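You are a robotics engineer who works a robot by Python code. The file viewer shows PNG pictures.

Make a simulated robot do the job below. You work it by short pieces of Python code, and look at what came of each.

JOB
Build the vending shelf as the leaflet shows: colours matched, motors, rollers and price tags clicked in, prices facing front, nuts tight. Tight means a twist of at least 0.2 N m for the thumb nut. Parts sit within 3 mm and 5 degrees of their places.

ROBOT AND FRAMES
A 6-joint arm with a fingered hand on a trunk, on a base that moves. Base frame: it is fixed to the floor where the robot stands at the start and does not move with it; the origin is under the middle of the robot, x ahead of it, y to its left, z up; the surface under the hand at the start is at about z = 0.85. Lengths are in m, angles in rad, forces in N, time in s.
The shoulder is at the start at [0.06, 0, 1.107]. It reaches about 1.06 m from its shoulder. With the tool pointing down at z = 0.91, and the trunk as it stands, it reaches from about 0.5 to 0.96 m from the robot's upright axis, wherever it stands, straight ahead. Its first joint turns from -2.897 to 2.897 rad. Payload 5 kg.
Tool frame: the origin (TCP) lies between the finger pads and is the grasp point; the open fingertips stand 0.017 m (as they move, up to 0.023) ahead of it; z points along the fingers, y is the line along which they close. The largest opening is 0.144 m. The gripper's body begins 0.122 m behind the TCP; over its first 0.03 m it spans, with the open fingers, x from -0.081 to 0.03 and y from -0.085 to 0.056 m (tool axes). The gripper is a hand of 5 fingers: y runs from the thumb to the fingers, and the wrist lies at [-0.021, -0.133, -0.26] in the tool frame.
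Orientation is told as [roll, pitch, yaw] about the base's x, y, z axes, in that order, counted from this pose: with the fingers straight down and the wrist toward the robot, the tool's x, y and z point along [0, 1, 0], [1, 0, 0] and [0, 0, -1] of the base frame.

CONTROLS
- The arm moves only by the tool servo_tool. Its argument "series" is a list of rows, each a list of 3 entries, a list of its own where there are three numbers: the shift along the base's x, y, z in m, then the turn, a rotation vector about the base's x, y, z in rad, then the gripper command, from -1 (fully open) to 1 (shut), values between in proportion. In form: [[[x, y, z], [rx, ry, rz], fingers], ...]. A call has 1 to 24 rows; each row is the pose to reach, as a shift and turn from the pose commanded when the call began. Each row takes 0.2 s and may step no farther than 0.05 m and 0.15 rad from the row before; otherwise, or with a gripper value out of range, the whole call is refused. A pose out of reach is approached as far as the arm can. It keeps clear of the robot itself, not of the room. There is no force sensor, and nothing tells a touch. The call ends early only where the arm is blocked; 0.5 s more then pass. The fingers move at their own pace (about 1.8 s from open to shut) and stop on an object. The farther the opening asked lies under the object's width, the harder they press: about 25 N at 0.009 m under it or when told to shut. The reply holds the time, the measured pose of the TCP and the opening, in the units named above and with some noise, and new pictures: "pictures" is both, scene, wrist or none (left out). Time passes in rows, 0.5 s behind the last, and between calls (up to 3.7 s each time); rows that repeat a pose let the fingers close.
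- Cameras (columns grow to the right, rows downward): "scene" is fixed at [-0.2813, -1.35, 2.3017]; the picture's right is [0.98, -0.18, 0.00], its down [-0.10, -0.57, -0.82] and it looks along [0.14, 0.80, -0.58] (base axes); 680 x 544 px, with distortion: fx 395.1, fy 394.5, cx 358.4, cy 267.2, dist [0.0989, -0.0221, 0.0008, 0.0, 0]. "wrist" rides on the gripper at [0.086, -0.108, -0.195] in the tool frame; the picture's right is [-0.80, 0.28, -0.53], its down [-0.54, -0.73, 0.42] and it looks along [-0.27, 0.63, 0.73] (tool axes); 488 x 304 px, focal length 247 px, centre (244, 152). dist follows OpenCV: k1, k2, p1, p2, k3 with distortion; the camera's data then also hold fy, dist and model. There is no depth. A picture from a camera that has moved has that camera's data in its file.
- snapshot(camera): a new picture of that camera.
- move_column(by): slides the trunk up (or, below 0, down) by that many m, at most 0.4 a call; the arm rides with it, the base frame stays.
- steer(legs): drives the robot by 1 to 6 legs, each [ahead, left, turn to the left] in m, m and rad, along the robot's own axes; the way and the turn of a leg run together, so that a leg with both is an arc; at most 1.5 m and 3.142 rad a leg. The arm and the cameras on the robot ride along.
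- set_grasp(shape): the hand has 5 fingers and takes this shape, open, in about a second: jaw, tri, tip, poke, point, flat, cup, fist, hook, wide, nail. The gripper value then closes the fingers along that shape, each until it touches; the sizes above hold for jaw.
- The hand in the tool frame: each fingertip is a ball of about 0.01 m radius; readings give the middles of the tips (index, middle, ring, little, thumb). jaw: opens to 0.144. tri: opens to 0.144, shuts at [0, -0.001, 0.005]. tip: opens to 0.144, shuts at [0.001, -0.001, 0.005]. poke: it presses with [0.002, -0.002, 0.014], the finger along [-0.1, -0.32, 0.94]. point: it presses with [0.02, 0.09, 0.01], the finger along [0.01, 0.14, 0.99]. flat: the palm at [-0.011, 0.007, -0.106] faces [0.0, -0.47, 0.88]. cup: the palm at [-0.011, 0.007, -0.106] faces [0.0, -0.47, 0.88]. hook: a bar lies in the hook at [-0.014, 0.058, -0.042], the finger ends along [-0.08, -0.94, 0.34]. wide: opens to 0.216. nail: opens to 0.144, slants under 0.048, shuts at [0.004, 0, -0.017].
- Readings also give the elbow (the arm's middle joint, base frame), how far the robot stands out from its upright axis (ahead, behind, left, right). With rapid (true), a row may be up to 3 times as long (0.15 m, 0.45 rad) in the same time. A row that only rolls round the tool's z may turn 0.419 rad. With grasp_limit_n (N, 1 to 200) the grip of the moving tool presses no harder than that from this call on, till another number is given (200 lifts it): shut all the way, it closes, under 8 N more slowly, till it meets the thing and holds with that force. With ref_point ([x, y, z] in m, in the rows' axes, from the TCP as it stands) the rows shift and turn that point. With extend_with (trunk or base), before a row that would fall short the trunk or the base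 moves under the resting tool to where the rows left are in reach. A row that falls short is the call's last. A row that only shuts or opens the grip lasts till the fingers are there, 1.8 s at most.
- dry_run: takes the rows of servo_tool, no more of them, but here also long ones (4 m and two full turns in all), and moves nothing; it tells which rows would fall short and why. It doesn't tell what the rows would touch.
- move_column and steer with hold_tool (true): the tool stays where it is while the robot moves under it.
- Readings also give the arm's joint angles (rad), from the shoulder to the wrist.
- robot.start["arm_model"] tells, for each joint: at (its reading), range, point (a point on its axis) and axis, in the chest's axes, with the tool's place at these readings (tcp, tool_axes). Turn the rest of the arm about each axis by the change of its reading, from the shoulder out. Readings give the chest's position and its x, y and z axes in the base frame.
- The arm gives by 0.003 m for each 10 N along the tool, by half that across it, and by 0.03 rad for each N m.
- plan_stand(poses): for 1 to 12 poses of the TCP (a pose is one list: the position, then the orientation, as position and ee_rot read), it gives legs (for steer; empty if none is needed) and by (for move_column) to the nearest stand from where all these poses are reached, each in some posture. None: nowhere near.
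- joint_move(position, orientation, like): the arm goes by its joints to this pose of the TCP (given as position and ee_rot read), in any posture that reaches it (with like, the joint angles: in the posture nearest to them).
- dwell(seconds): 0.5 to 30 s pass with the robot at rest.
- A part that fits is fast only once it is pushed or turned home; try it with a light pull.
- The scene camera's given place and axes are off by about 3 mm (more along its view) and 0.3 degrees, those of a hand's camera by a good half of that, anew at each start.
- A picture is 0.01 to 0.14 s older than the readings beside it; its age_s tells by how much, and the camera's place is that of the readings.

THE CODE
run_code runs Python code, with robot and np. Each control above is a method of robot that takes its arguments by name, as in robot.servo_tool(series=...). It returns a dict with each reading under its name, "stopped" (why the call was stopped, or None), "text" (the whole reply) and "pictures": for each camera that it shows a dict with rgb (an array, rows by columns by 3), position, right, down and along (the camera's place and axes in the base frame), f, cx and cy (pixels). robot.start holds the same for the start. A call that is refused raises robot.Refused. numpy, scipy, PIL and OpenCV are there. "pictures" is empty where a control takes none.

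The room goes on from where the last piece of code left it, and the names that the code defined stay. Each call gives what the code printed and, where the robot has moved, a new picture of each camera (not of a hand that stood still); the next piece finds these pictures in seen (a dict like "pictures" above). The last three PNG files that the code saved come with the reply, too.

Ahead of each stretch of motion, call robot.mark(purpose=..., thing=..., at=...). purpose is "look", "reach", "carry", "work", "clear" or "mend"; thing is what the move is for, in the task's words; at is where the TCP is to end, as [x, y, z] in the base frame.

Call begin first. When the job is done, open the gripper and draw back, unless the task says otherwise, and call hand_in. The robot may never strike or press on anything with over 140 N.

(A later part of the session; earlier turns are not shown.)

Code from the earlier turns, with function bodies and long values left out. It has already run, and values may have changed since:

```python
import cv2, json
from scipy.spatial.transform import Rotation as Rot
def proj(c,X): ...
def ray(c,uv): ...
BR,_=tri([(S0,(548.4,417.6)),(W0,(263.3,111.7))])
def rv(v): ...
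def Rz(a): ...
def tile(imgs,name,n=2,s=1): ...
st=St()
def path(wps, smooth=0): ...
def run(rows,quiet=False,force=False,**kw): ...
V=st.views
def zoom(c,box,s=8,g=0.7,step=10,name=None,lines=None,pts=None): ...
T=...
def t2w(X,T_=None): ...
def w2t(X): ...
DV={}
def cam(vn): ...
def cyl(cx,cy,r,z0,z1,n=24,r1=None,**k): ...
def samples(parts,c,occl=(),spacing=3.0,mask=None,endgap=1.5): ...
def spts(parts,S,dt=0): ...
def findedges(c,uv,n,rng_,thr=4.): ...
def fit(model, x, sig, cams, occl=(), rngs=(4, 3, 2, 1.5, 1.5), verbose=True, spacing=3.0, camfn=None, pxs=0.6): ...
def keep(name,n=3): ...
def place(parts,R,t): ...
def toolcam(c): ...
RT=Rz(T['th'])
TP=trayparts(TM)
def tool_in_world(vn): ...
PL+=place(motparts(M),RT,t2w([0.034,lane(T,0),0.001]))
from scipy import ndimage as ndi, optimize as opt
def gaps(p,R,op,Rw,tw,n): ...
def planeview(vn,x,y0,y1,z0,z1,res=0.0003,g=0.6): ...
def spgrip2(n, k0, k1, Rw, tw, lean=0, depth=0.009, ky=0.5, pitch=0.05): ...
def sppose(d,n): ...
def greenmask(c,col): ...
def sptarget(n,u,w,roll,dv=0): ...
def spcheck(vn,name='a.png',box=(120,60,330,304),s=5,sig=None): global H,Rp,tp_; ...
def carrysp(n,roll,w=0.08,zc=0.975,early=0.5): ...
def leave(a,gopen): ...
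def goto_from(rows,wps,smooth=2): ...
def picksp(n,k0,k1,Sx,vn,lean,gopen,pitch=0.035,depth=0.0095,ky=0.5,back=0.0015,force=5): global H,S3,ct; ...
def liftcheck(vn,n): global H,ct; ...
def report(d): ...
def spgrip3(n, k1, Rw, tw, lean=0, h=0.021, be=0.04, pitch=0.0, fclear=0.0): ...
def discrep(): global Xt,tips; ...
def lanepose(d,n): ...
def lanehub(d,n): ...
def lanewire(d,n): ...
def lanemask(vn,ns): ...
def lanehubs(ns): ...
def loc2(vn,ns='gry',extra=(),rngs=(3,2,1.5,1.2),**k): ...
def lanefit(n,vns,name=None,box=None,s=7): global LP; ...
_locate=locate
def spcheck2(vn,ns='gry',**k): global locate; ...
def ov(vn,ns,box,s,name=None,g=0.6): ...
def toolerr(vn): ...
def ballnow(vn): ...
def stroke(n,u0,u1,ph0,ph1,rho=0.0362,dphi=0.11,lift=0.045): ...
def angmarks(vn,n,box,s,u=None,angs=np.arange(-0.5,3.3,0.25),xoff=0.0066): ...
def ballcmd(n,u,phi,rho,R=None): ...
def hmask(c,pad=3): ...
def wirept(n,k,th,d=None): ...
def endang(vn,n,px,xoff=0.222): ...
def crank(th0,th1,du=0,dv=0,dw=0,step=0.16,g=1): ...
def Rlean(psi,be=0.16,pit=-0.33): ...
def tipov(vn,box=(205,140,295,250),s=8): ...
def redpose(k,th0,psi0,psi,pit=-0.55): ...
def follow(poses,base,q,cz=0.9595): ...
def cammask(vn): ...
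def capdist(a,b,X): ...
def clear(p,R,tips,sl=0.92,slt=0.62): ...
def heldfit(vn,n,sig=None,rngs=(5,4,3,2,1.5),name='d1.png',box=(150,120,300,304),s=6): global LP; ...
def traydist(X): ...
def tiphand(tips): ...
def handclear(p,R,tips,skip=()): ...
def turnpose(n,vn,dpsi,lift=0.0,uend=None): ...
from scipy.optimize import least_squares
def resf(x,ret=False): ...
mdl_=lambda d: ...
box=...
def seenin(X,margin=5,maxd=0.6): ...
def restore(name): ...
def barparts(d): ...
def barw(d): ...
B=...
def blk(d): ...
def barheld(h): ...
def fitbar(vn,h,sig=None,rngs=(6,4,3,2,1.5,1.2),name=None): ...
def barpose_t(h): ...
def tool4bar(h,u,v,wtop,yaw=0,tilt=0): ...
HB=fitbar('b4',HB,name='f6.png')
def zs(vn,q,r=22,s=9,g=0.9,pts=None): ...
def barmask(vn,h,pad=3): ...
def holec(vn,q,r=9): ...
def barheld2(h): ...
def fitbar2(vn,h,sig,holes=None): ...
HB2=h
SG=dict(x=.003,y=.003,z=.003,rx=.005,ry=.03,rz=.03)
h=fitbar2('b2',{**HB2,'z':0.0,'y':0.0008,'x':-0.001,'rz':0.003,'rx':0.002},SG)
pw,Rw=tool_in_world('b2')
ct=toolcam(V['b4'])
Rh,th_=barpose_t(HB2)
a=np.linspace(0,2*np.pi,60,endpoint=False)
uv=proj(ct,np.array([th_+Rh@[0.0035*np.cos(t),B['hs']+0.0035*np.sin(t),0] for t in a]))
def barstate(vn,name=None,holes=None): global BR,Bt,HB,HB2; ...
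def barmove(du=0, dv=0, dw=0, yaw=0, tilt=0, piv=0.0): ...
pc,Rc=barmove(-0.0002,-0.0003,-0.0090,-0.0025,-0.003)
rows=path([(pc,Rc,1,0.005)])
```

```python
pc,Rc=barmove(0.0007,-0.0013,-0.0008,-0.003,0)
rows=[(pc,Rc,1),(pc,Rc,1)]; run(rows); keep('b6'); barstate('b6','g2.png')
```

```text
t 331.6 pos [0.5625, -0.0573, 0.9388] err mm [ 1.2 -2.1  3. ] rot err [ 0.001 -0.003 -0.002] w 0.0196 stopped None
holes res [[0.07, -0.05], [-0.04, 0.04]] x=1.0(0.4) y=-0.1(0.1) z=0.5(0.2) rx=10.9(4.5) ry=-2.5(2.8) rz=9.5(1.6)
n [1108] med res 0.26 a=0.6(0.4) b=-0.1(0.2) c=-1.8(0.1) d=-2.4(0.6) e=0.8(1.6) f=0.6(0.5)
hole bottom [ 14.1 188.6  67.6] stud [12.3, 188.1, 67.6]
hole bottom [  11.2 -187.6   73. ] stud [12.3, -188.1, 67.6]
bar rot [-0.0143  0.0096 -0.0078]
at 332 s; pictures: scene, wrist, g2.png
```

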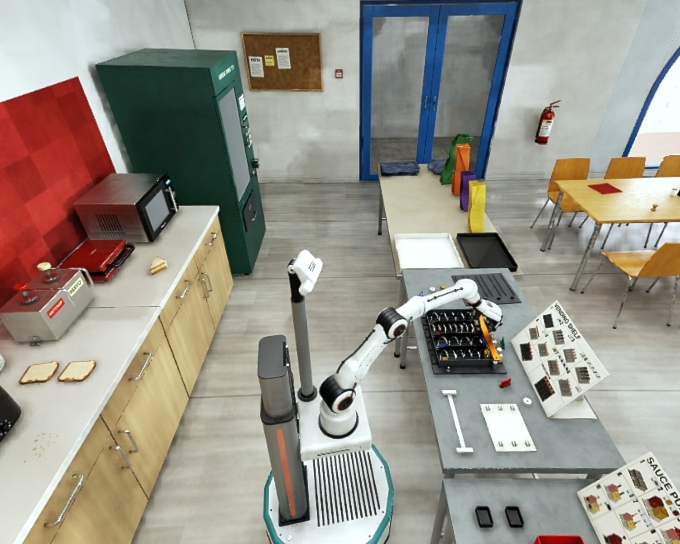

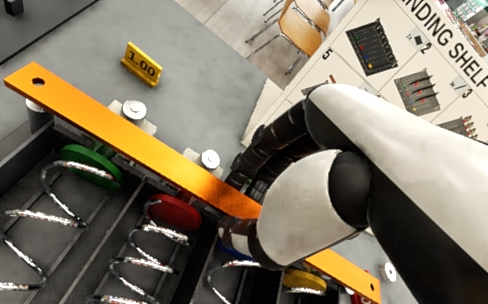

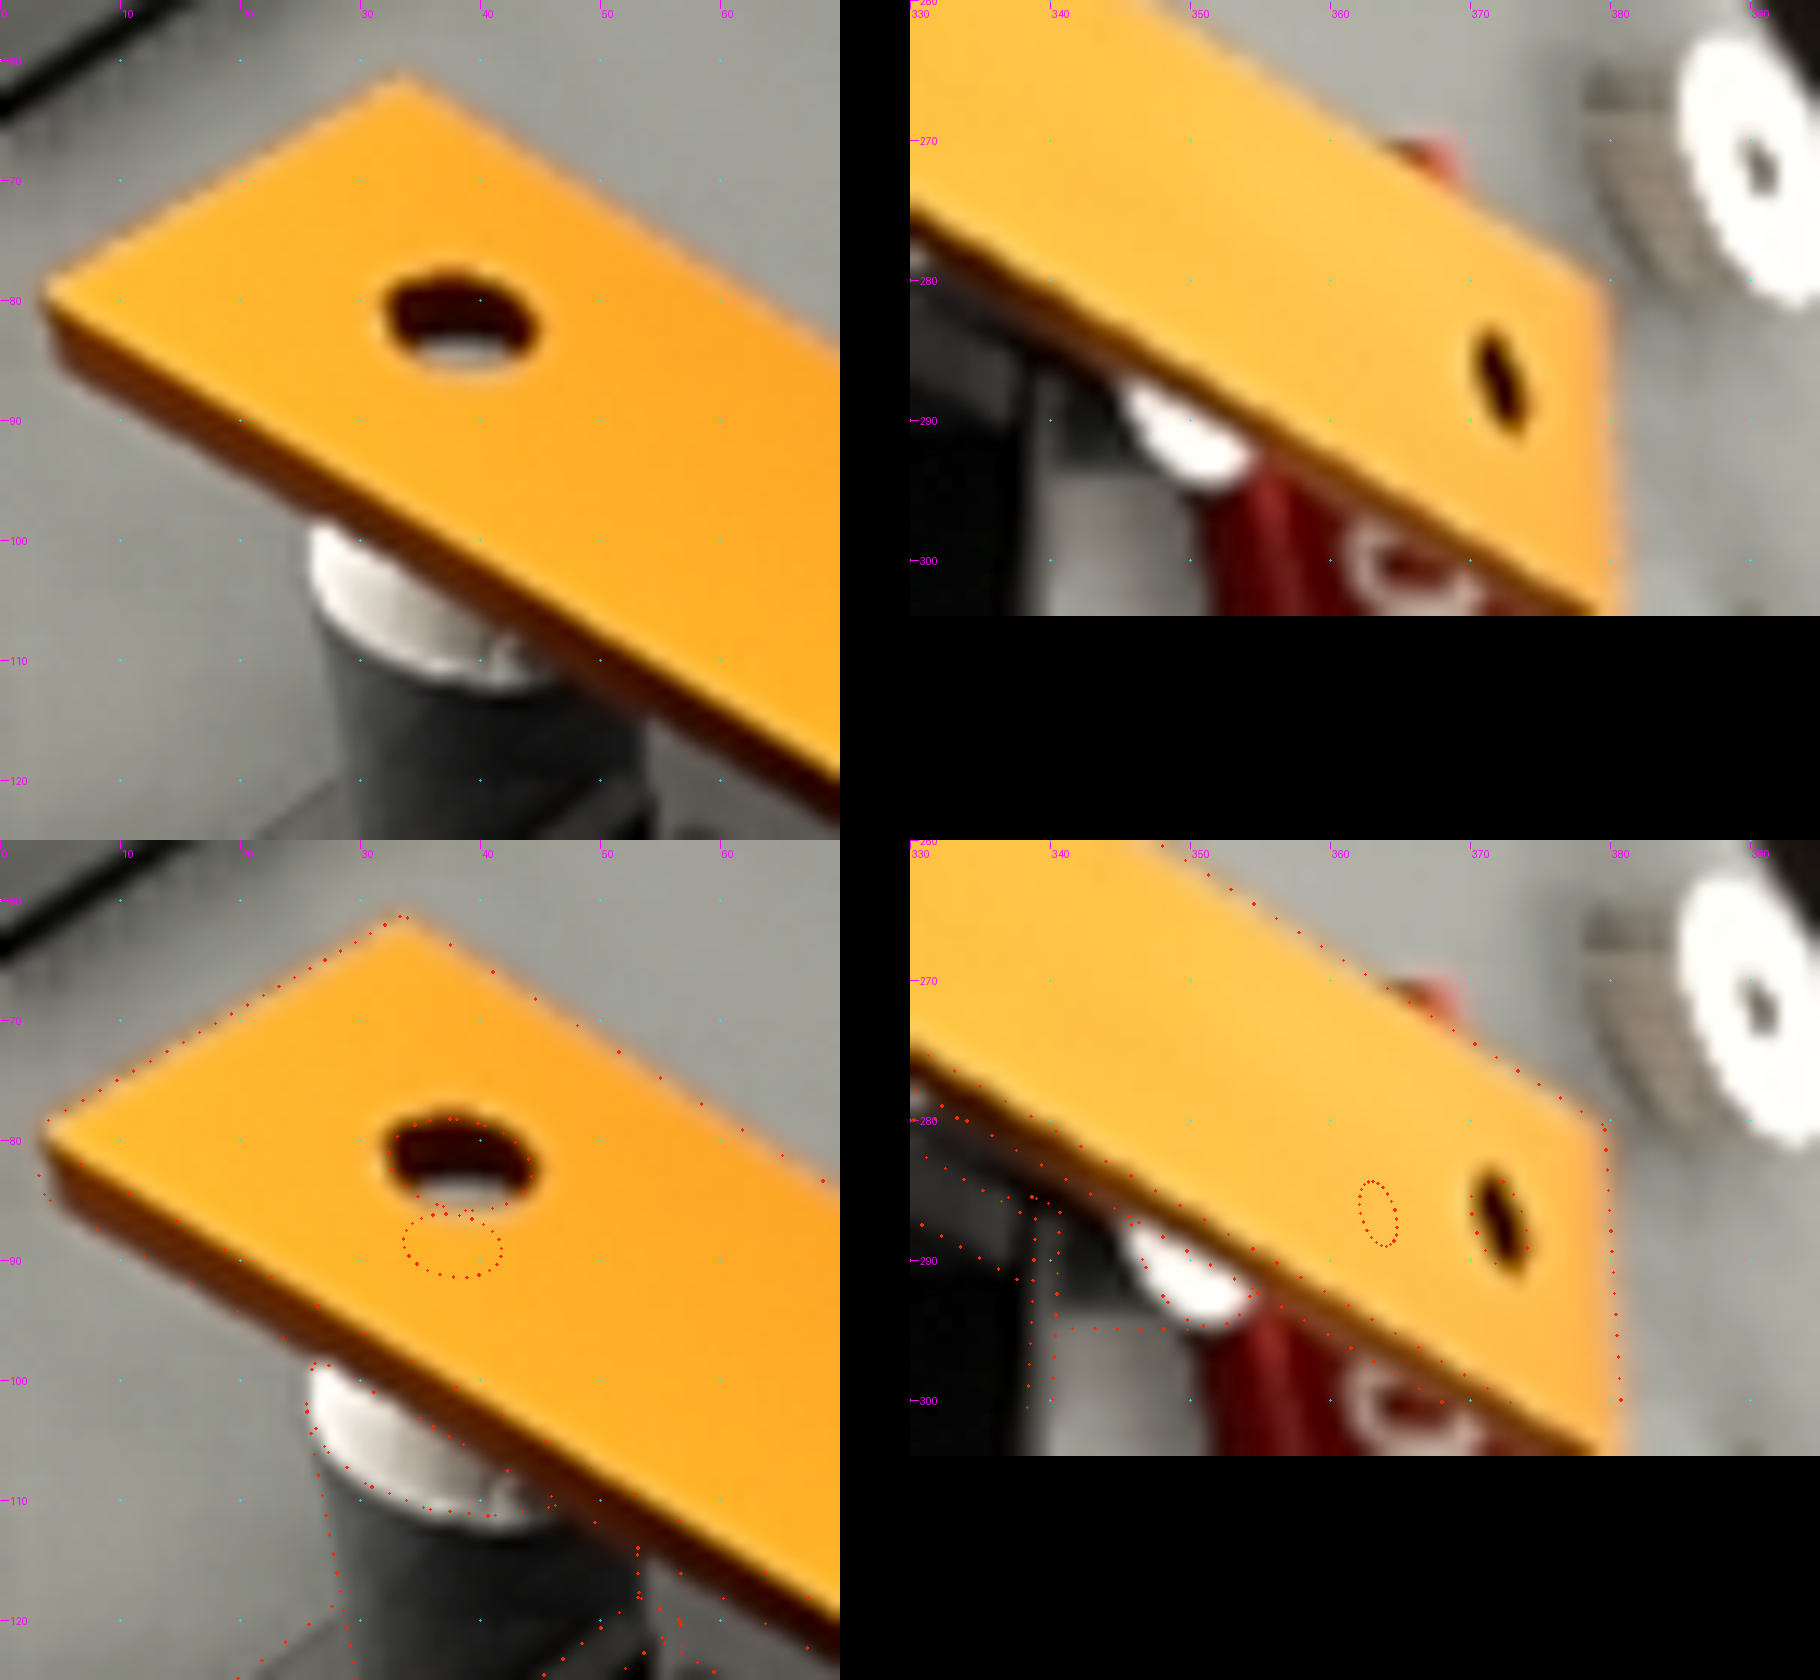

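```python
p1,Rc=barmove(-0.0014,-0.0005,-0.0003); p2,_=barmove(-0.0014,-0.0005,-0.0035)
rows=[(p1,Rc,1),(p1,Rc,1),(0.5*(p1+p2),Rc,1),(p2,Rc,1),(p2,Rc,1)]; run(rows); keep('b7'); barstate('b7','g3.png')
```

```text
t 332.7 pos [0.5589, -0.0563, 0.9361] err mm [-0.9 -0.8  3.8] rot err [ 0.001 -0.005 -0.002] w 0.0196 stopped None
holes res [[0.01, 0.18], [-0.09, 0.01]] x=0.8(0.4) y=-0.3(0.1) z=0.2(0.2) rx=10.6(4.5) ry=2.0(2.8) rz=9.9(1.6)
n [1084] med res 0.29 a=-0.4(0.4) b=0.5(0.2) c=-2.0(0.1) d=-3.3(0.6) e=1.5(1.6) f=1.7(0.5)
hole bottom [ 12.2 187.7  66.1] stud [12.3, 188.1, 67.6]
hole bottom [   9.1 -188.5   69.8] stud [12.3, -188.1, 67.6]
bar rot [-0.0096  0.009  -0.0083]
at 333 s; pictures: scene, wrist, g3.png
```

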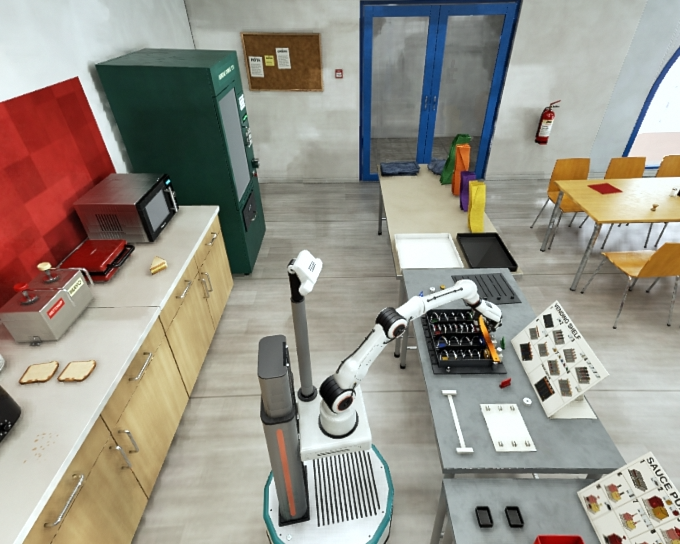

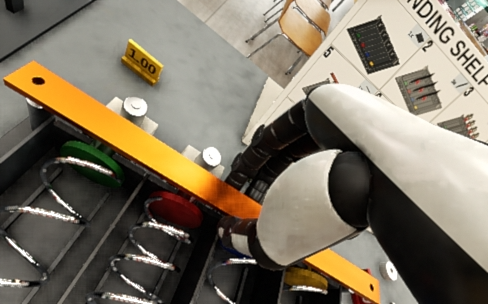

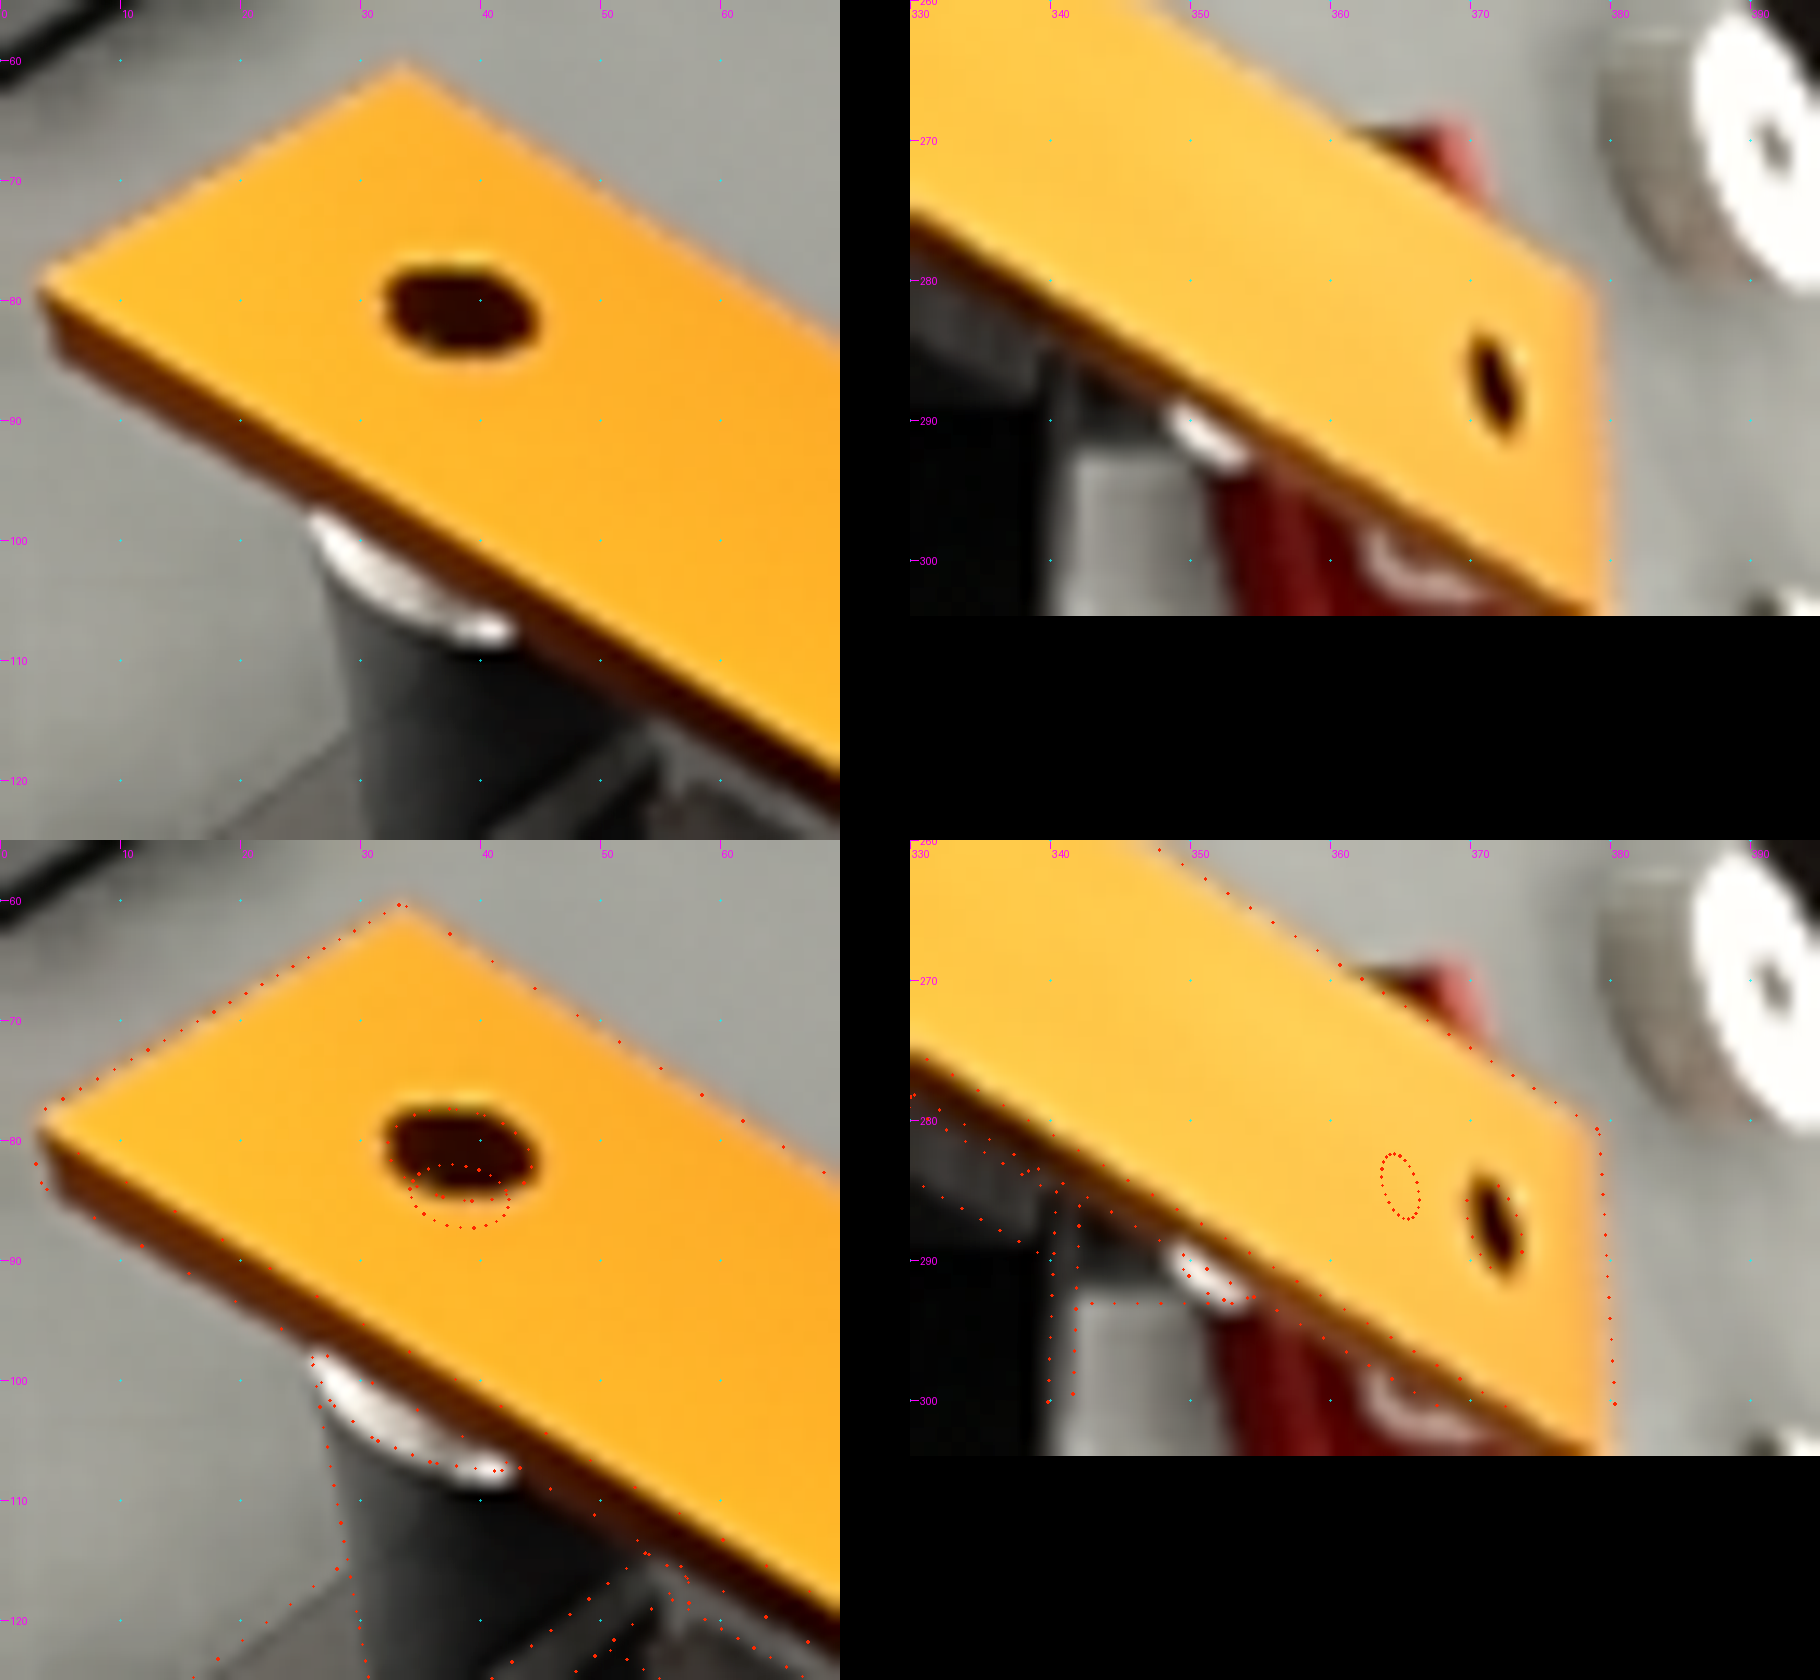

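```python
p1,Rc=barmove(0,0.0002,-0.0006,yaw=0.0075,tilt=-0.004,piv=0.188); p1=p1+[0,0,-0.0007]
rows=[(p1,Rc,1),(p1,Rc,1),(p1,Rc,1)]; run(rows); keep('b8'); barstate('b8','g4.png')
```

```text
t 333.4 pos [0.5612, -0.0565, 0.9368] err mm [-0.1 -1.   5.1] rot err [ 0.004 -0.004 -0.002] w 0.0196 stopped None
holes res [[0.04, 0.05], [-0.06, 0.02]] x=0.8(0.4) y=-0.3(0.1) z=0.2(0.2) rx=10.2(4.5) ry=2.0(2.7) rz=17.6(1.6)
n [1103] med res 0.27 a=0.1(0.4) b=-0.6(0.2) c=-1.2(0.1) d=-4.7(0.6) e=1.1(1.6) f=0.8(0.5)
hole bottom [ 13.1 188.1  65.6] stud [12.3, 188.1, 67.6]
hole bottom [   9.8 -188.1   69.6] stud [12.3, -188.1, 67.6]
bar rot [-0.0108  0.0105 -0.0087]
at 333 s; pictures: scene, wrist, g4.png
```

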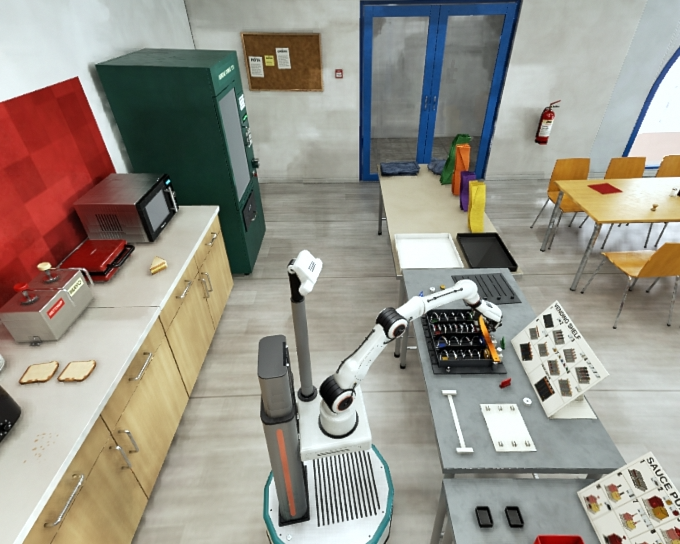

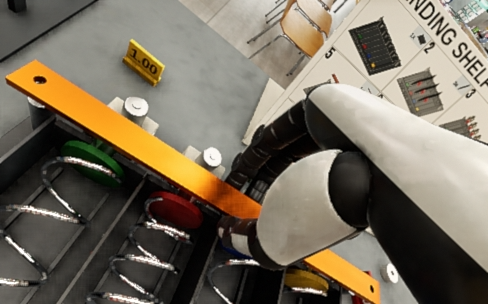

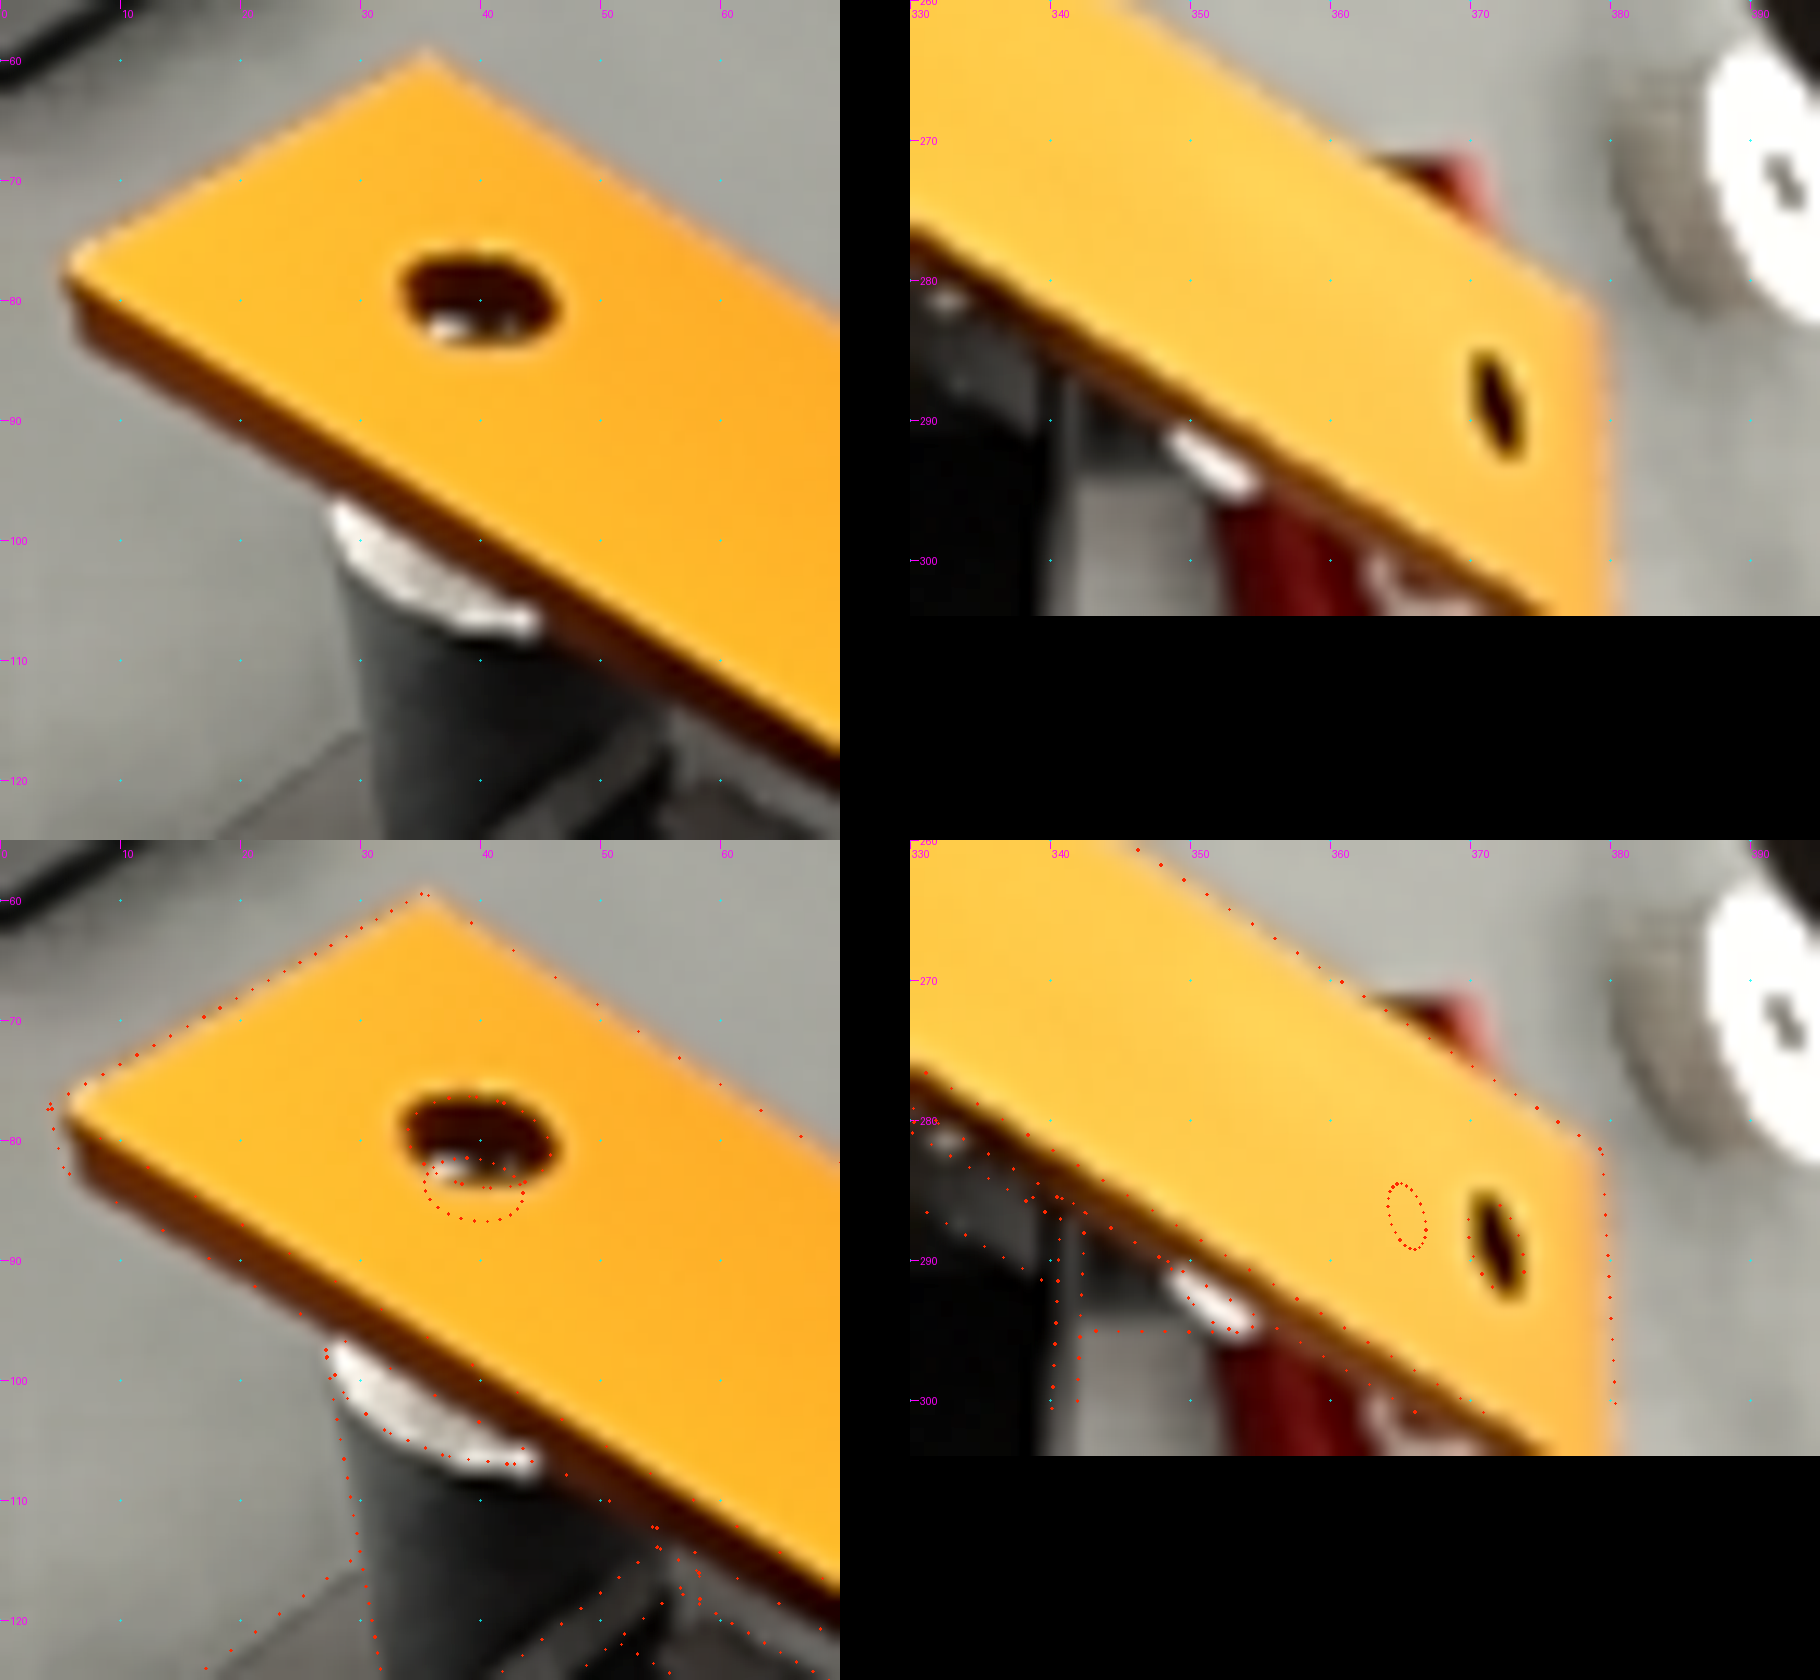

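```python
def holesat(vn,wl,wr):
    c=cam(vn); o=[]
    q=proj(toolcam(V[vn]),np.array([barpose_t(HB2)[1]+barpose_t(HB2)[0]@[0,s*B['hs'],0] for s in (1,-1)]))
    for qq,r,w in zip(q,(9,6),(wl,wr)):
        d=ray(c,holec(vn,qq,r)[0]); z=T['z0']+w+0.006; X=c['position']+d*(z-c['position'][2])/d[2]; o.append(w2t(X)*1000)
    print(np.round(o,1).tolist(),'spacing %.1f'%np.linalg.norm(o[0]-o[1]))
for wl,wr in ((0.0676,0.0676),(0.067,0.0676),(0.066,0.0676),(0.0656,0.0696),(0.0685,0.0685)): holesat('b8',wl,wr)
# stud and post heights from the close views
def studs(d): return place([cyl(d['su'],s*d['sv'],d['por'],0,d['poh'],24) for s in (1,-1)]+[cyl(d['su'],s*d['sv'],0.003,d['poh']-0.001,d['sh']-0.0006,16,skip=lambda a,b,s:a>=16 and b>=16 and not s) for s in (1,-1)]+[cyl(d['su'],s*d['sv'],0.003,d['sh']-0.0006,d['sh'],16,r1=0.0024,skip=lambda a,b,s:a<16 and b<16) for s in (1,-1)],RT,t2w([0,0,0]))
vs=[v for v in ['k0','k1','k2','k3','k4','s4p4','s3p1','m1p0','m1p7','m3p1','m3p3','b0'] if v in DV]; print(vs)
cs=[cam(v) for v in vs]
for c in cs: c['mask']=hmask(c,3)
SD=fit(studs,dict(su=0.0123,sv=0.1881,por=0.0086,poh=0.0493,sh=0.0676),dict(su=.001,sv=.001,por=.001,poh=.002,sh=.002),cs,occl=PL,rngs=(2,1.5,1.2),spacing=0.8)
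ims=[]
for vn in ['k1','k2','k3','k4','m1p0','m3p1']:
    c=cam(vn); q=proj(c,t2w([0.0123,-0.1881 if vn[:2]=='m1' else 0.1881,0.058])); P_=studs(SD); ims.append(zoom(c,(int(q[0])-20,int(q[1])-20,int(q[0])+20,int(q[1])+20),12,1.3,pts=spts(P_,samples(P_,c,(),1.0,None,0.2))))
tile(ims,'g5.png',3)
```

```text
[[12.0, 187.2, 73.6], [11.1, -191.1, 73.6]] spacing 378.2
[[12.4, 187.5, 73.0], [11.1, -191.1, 73.6]] spacing 378.5
[[12.9, 188.0, 72.0], [11.1, -191.1, 73.6]] spacing 379.1
[[13.1, 188.2, 71.6], [10.0, -188.2, 75.6]] spacing 376.4
[[11.5, 186.7, 74.5], [10.6, -189.8, 74.5]] spacing 376.5
['k0', 'k1', 'k2', 'k3', 'k4', 's4p4', 's3p1', 'm1p0', 'm1p7', 'm3p1', 'm3p3', 'b0']
n [117, 137, 213, 232, 241, 91, 169, 188, 189, 191, 201, 56] med res 0.34 su=12.8(0.0) sv=188.1(0.0) por=8.8(0.0) poh=48.6(0.1) sh=66.8(0.1)
at 333 s; pictures: g5.png
```

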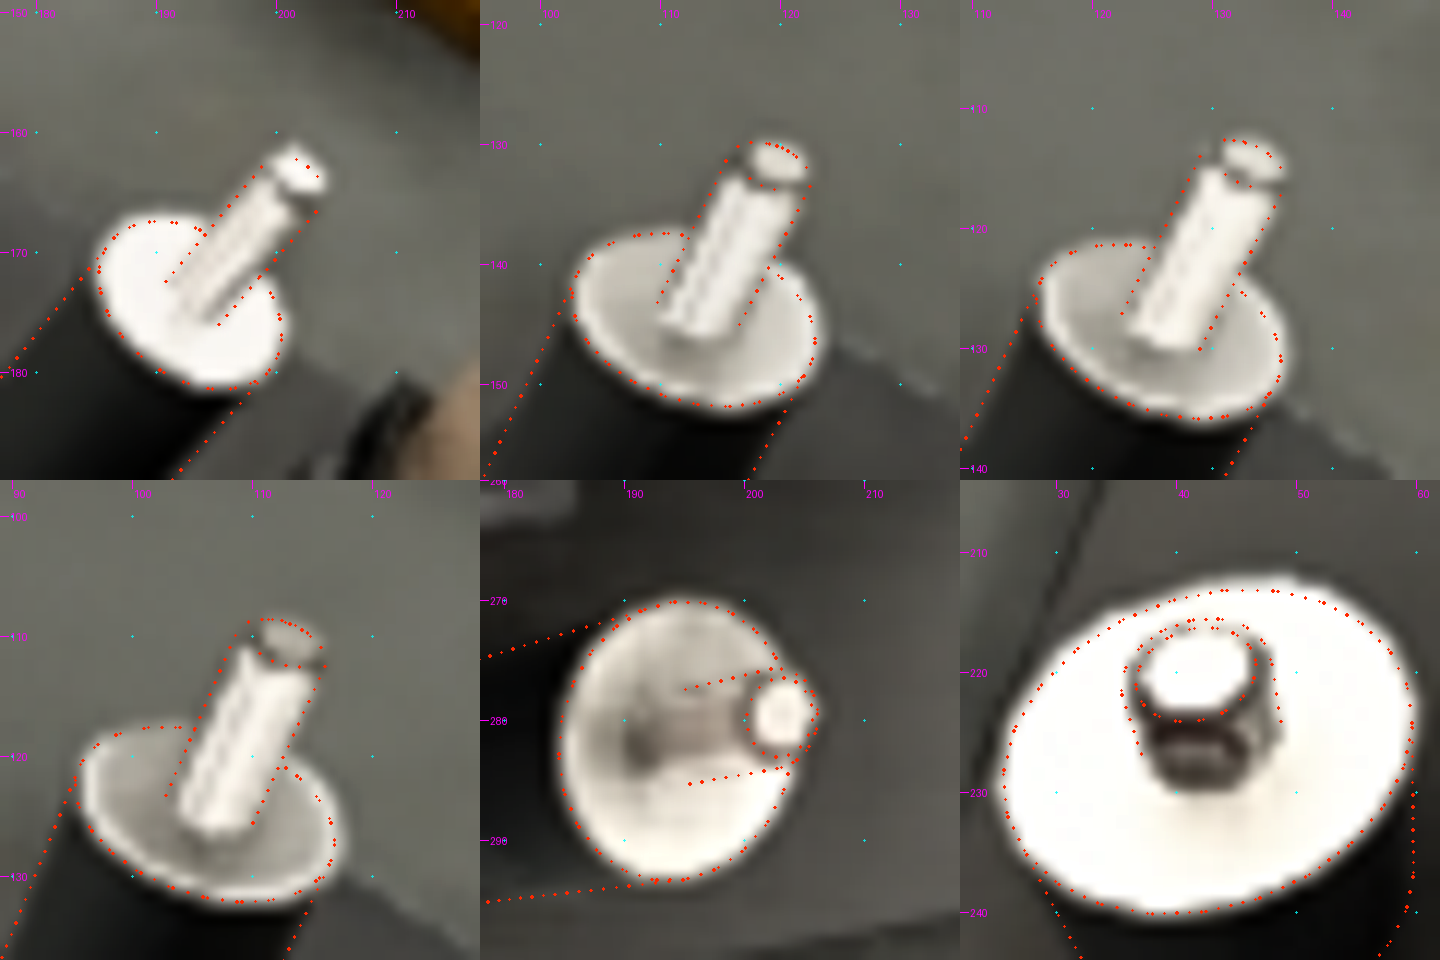

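```python
p1=st.p+RT@np.array([0.0014,0.0018,0])
rows=[(0.5*(st.p+p1),st.R,1),(p1,st.R,1),(p1,st.R,1)]; run(rows); keep('b9'); barstate('b9','g6.png'); holesat('b9',0.0685,0.0685)
```

```text
t 334.1 pos [0.5629, -0.0567, 0.9352] err mm [ 0.  -2.8  3.5] rot err [ 0.002 -0.002 -0.   ] w 0.0196 stopped None
holes res [[0.02, 0.07], [-0.07, 0.17]] x=0.8(0.4) y=-0.2(0.1) z=0.5(0.2) rx=10.0(4.5) ry=-0.9(2.7) rz=10.9(1.6)
n [1074] med res 0.28 a=0.2(0.4) b=0.9(0.2) c=-0.6(0.1) d=-3.3(0.6) e=1.4(1.6) f=0.9(0.5)
hole bottom [ 12.9 189.1  63. ] stud [12.3, 188.1, 67.6]
hole bottom [  12.9 -187.1   68.5] stud [12.3, -188.1, 67.6]
bar rot [-0.0145  0.0089 -0.0001]
[[10.0, 186.4, 74.5], [13.2, -187.1, 74.5]] spacing 373.5
at 334 s; pictures: scene, wrist, g6.png
```

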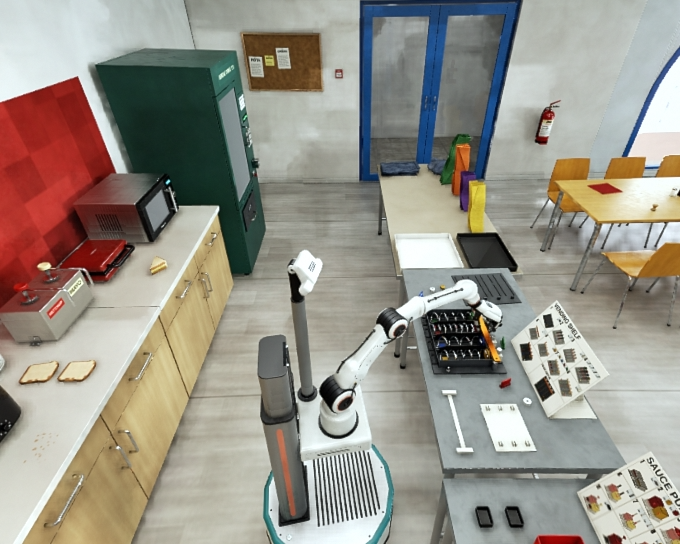

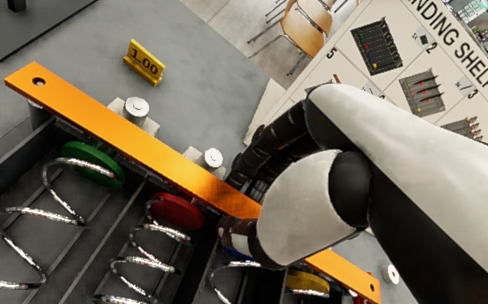

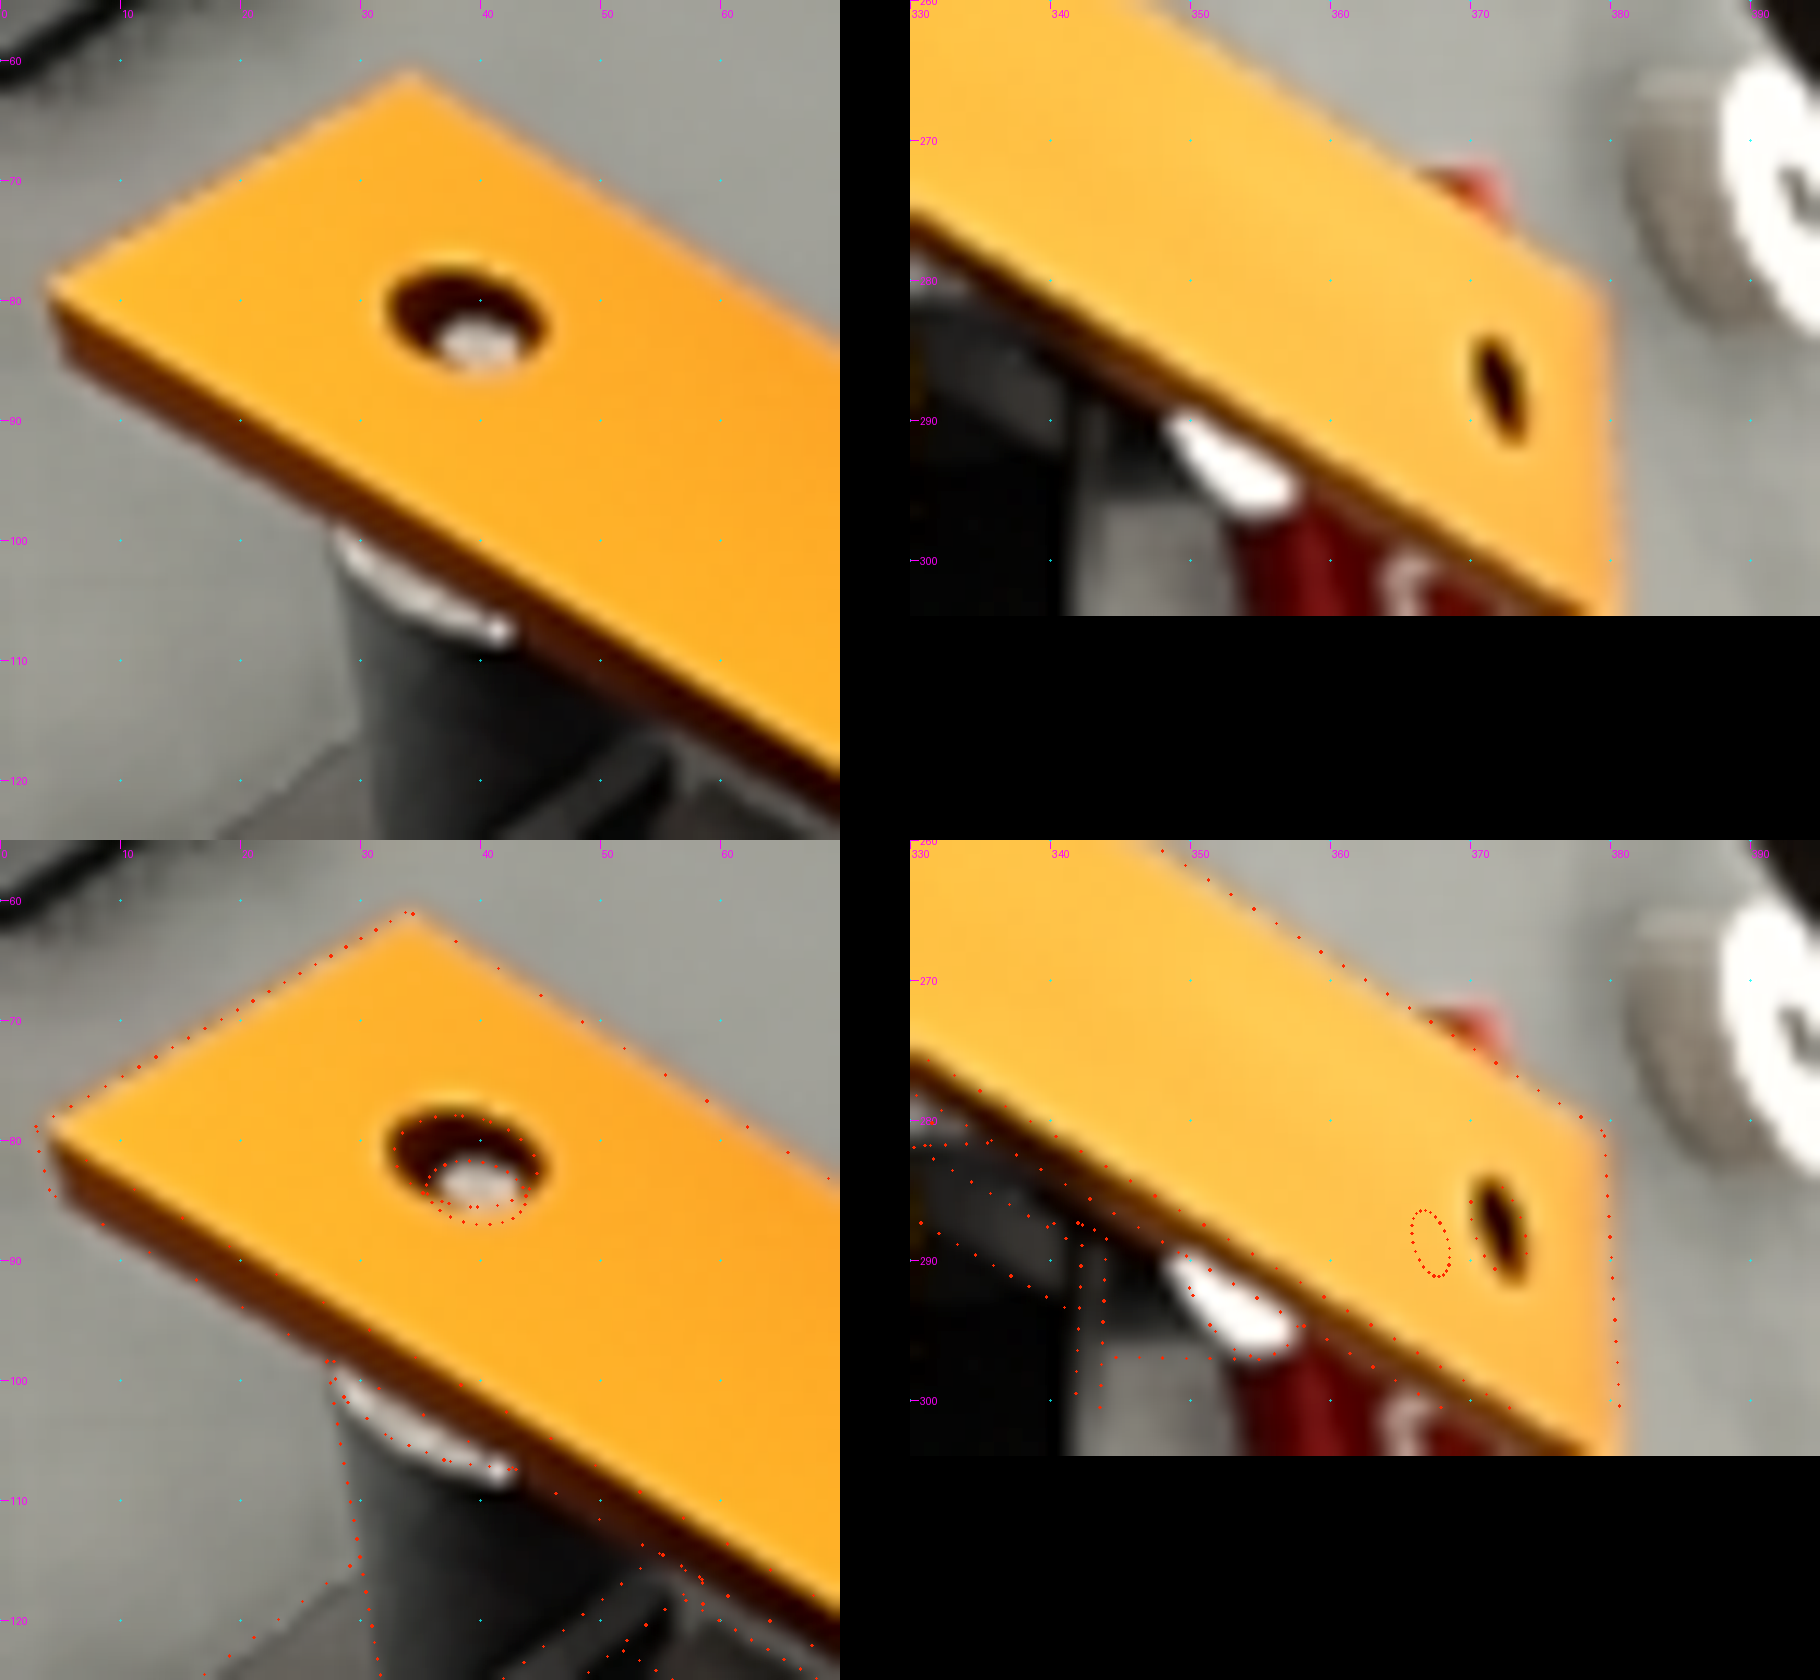

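```python
p1,Rc=barmove(0,0,-0.005,tilt=0.006)
rows=path([(p1,Rc,1,0.0018)]); rows.append(rows[-1]); run(rows); keep('b10'); barstate('b10','g7.png',holes=None)
```

```text
t 335.1 pos [0.5628, -0.0542, 0.9276] err mm [-0.1 -0.3  0.9] rot err [-0.004 -0.002 -0.   ] w 0.0196 stopped None
holes res [[-0.01, 0.14], [0.01, -0.09]] x=0.6(0.4) y=-0.4(0.1) z=0.4(0.2) rx=10.6(4.5) ry=1.7(2.8) rz=10.8(1.6)
n [1061] med res 0.27 a=0.3(0.4) b=-0.3(0.2) c=-2.0(0.1) d=-3.4(0.6) e=0.8(1.6) f=-0.5(0.5)
hole bottom [ 13.4 190.   58. ] stud [12.3, 188.1, 67.6]
hole bottom [  13.6 -186.2   62.4] stud [12.3, -188.1, 67.6]
bar rot [-0.0116  0.0107  0.0006]
at 335 s; pictures: scene, wrist, g7.png
```

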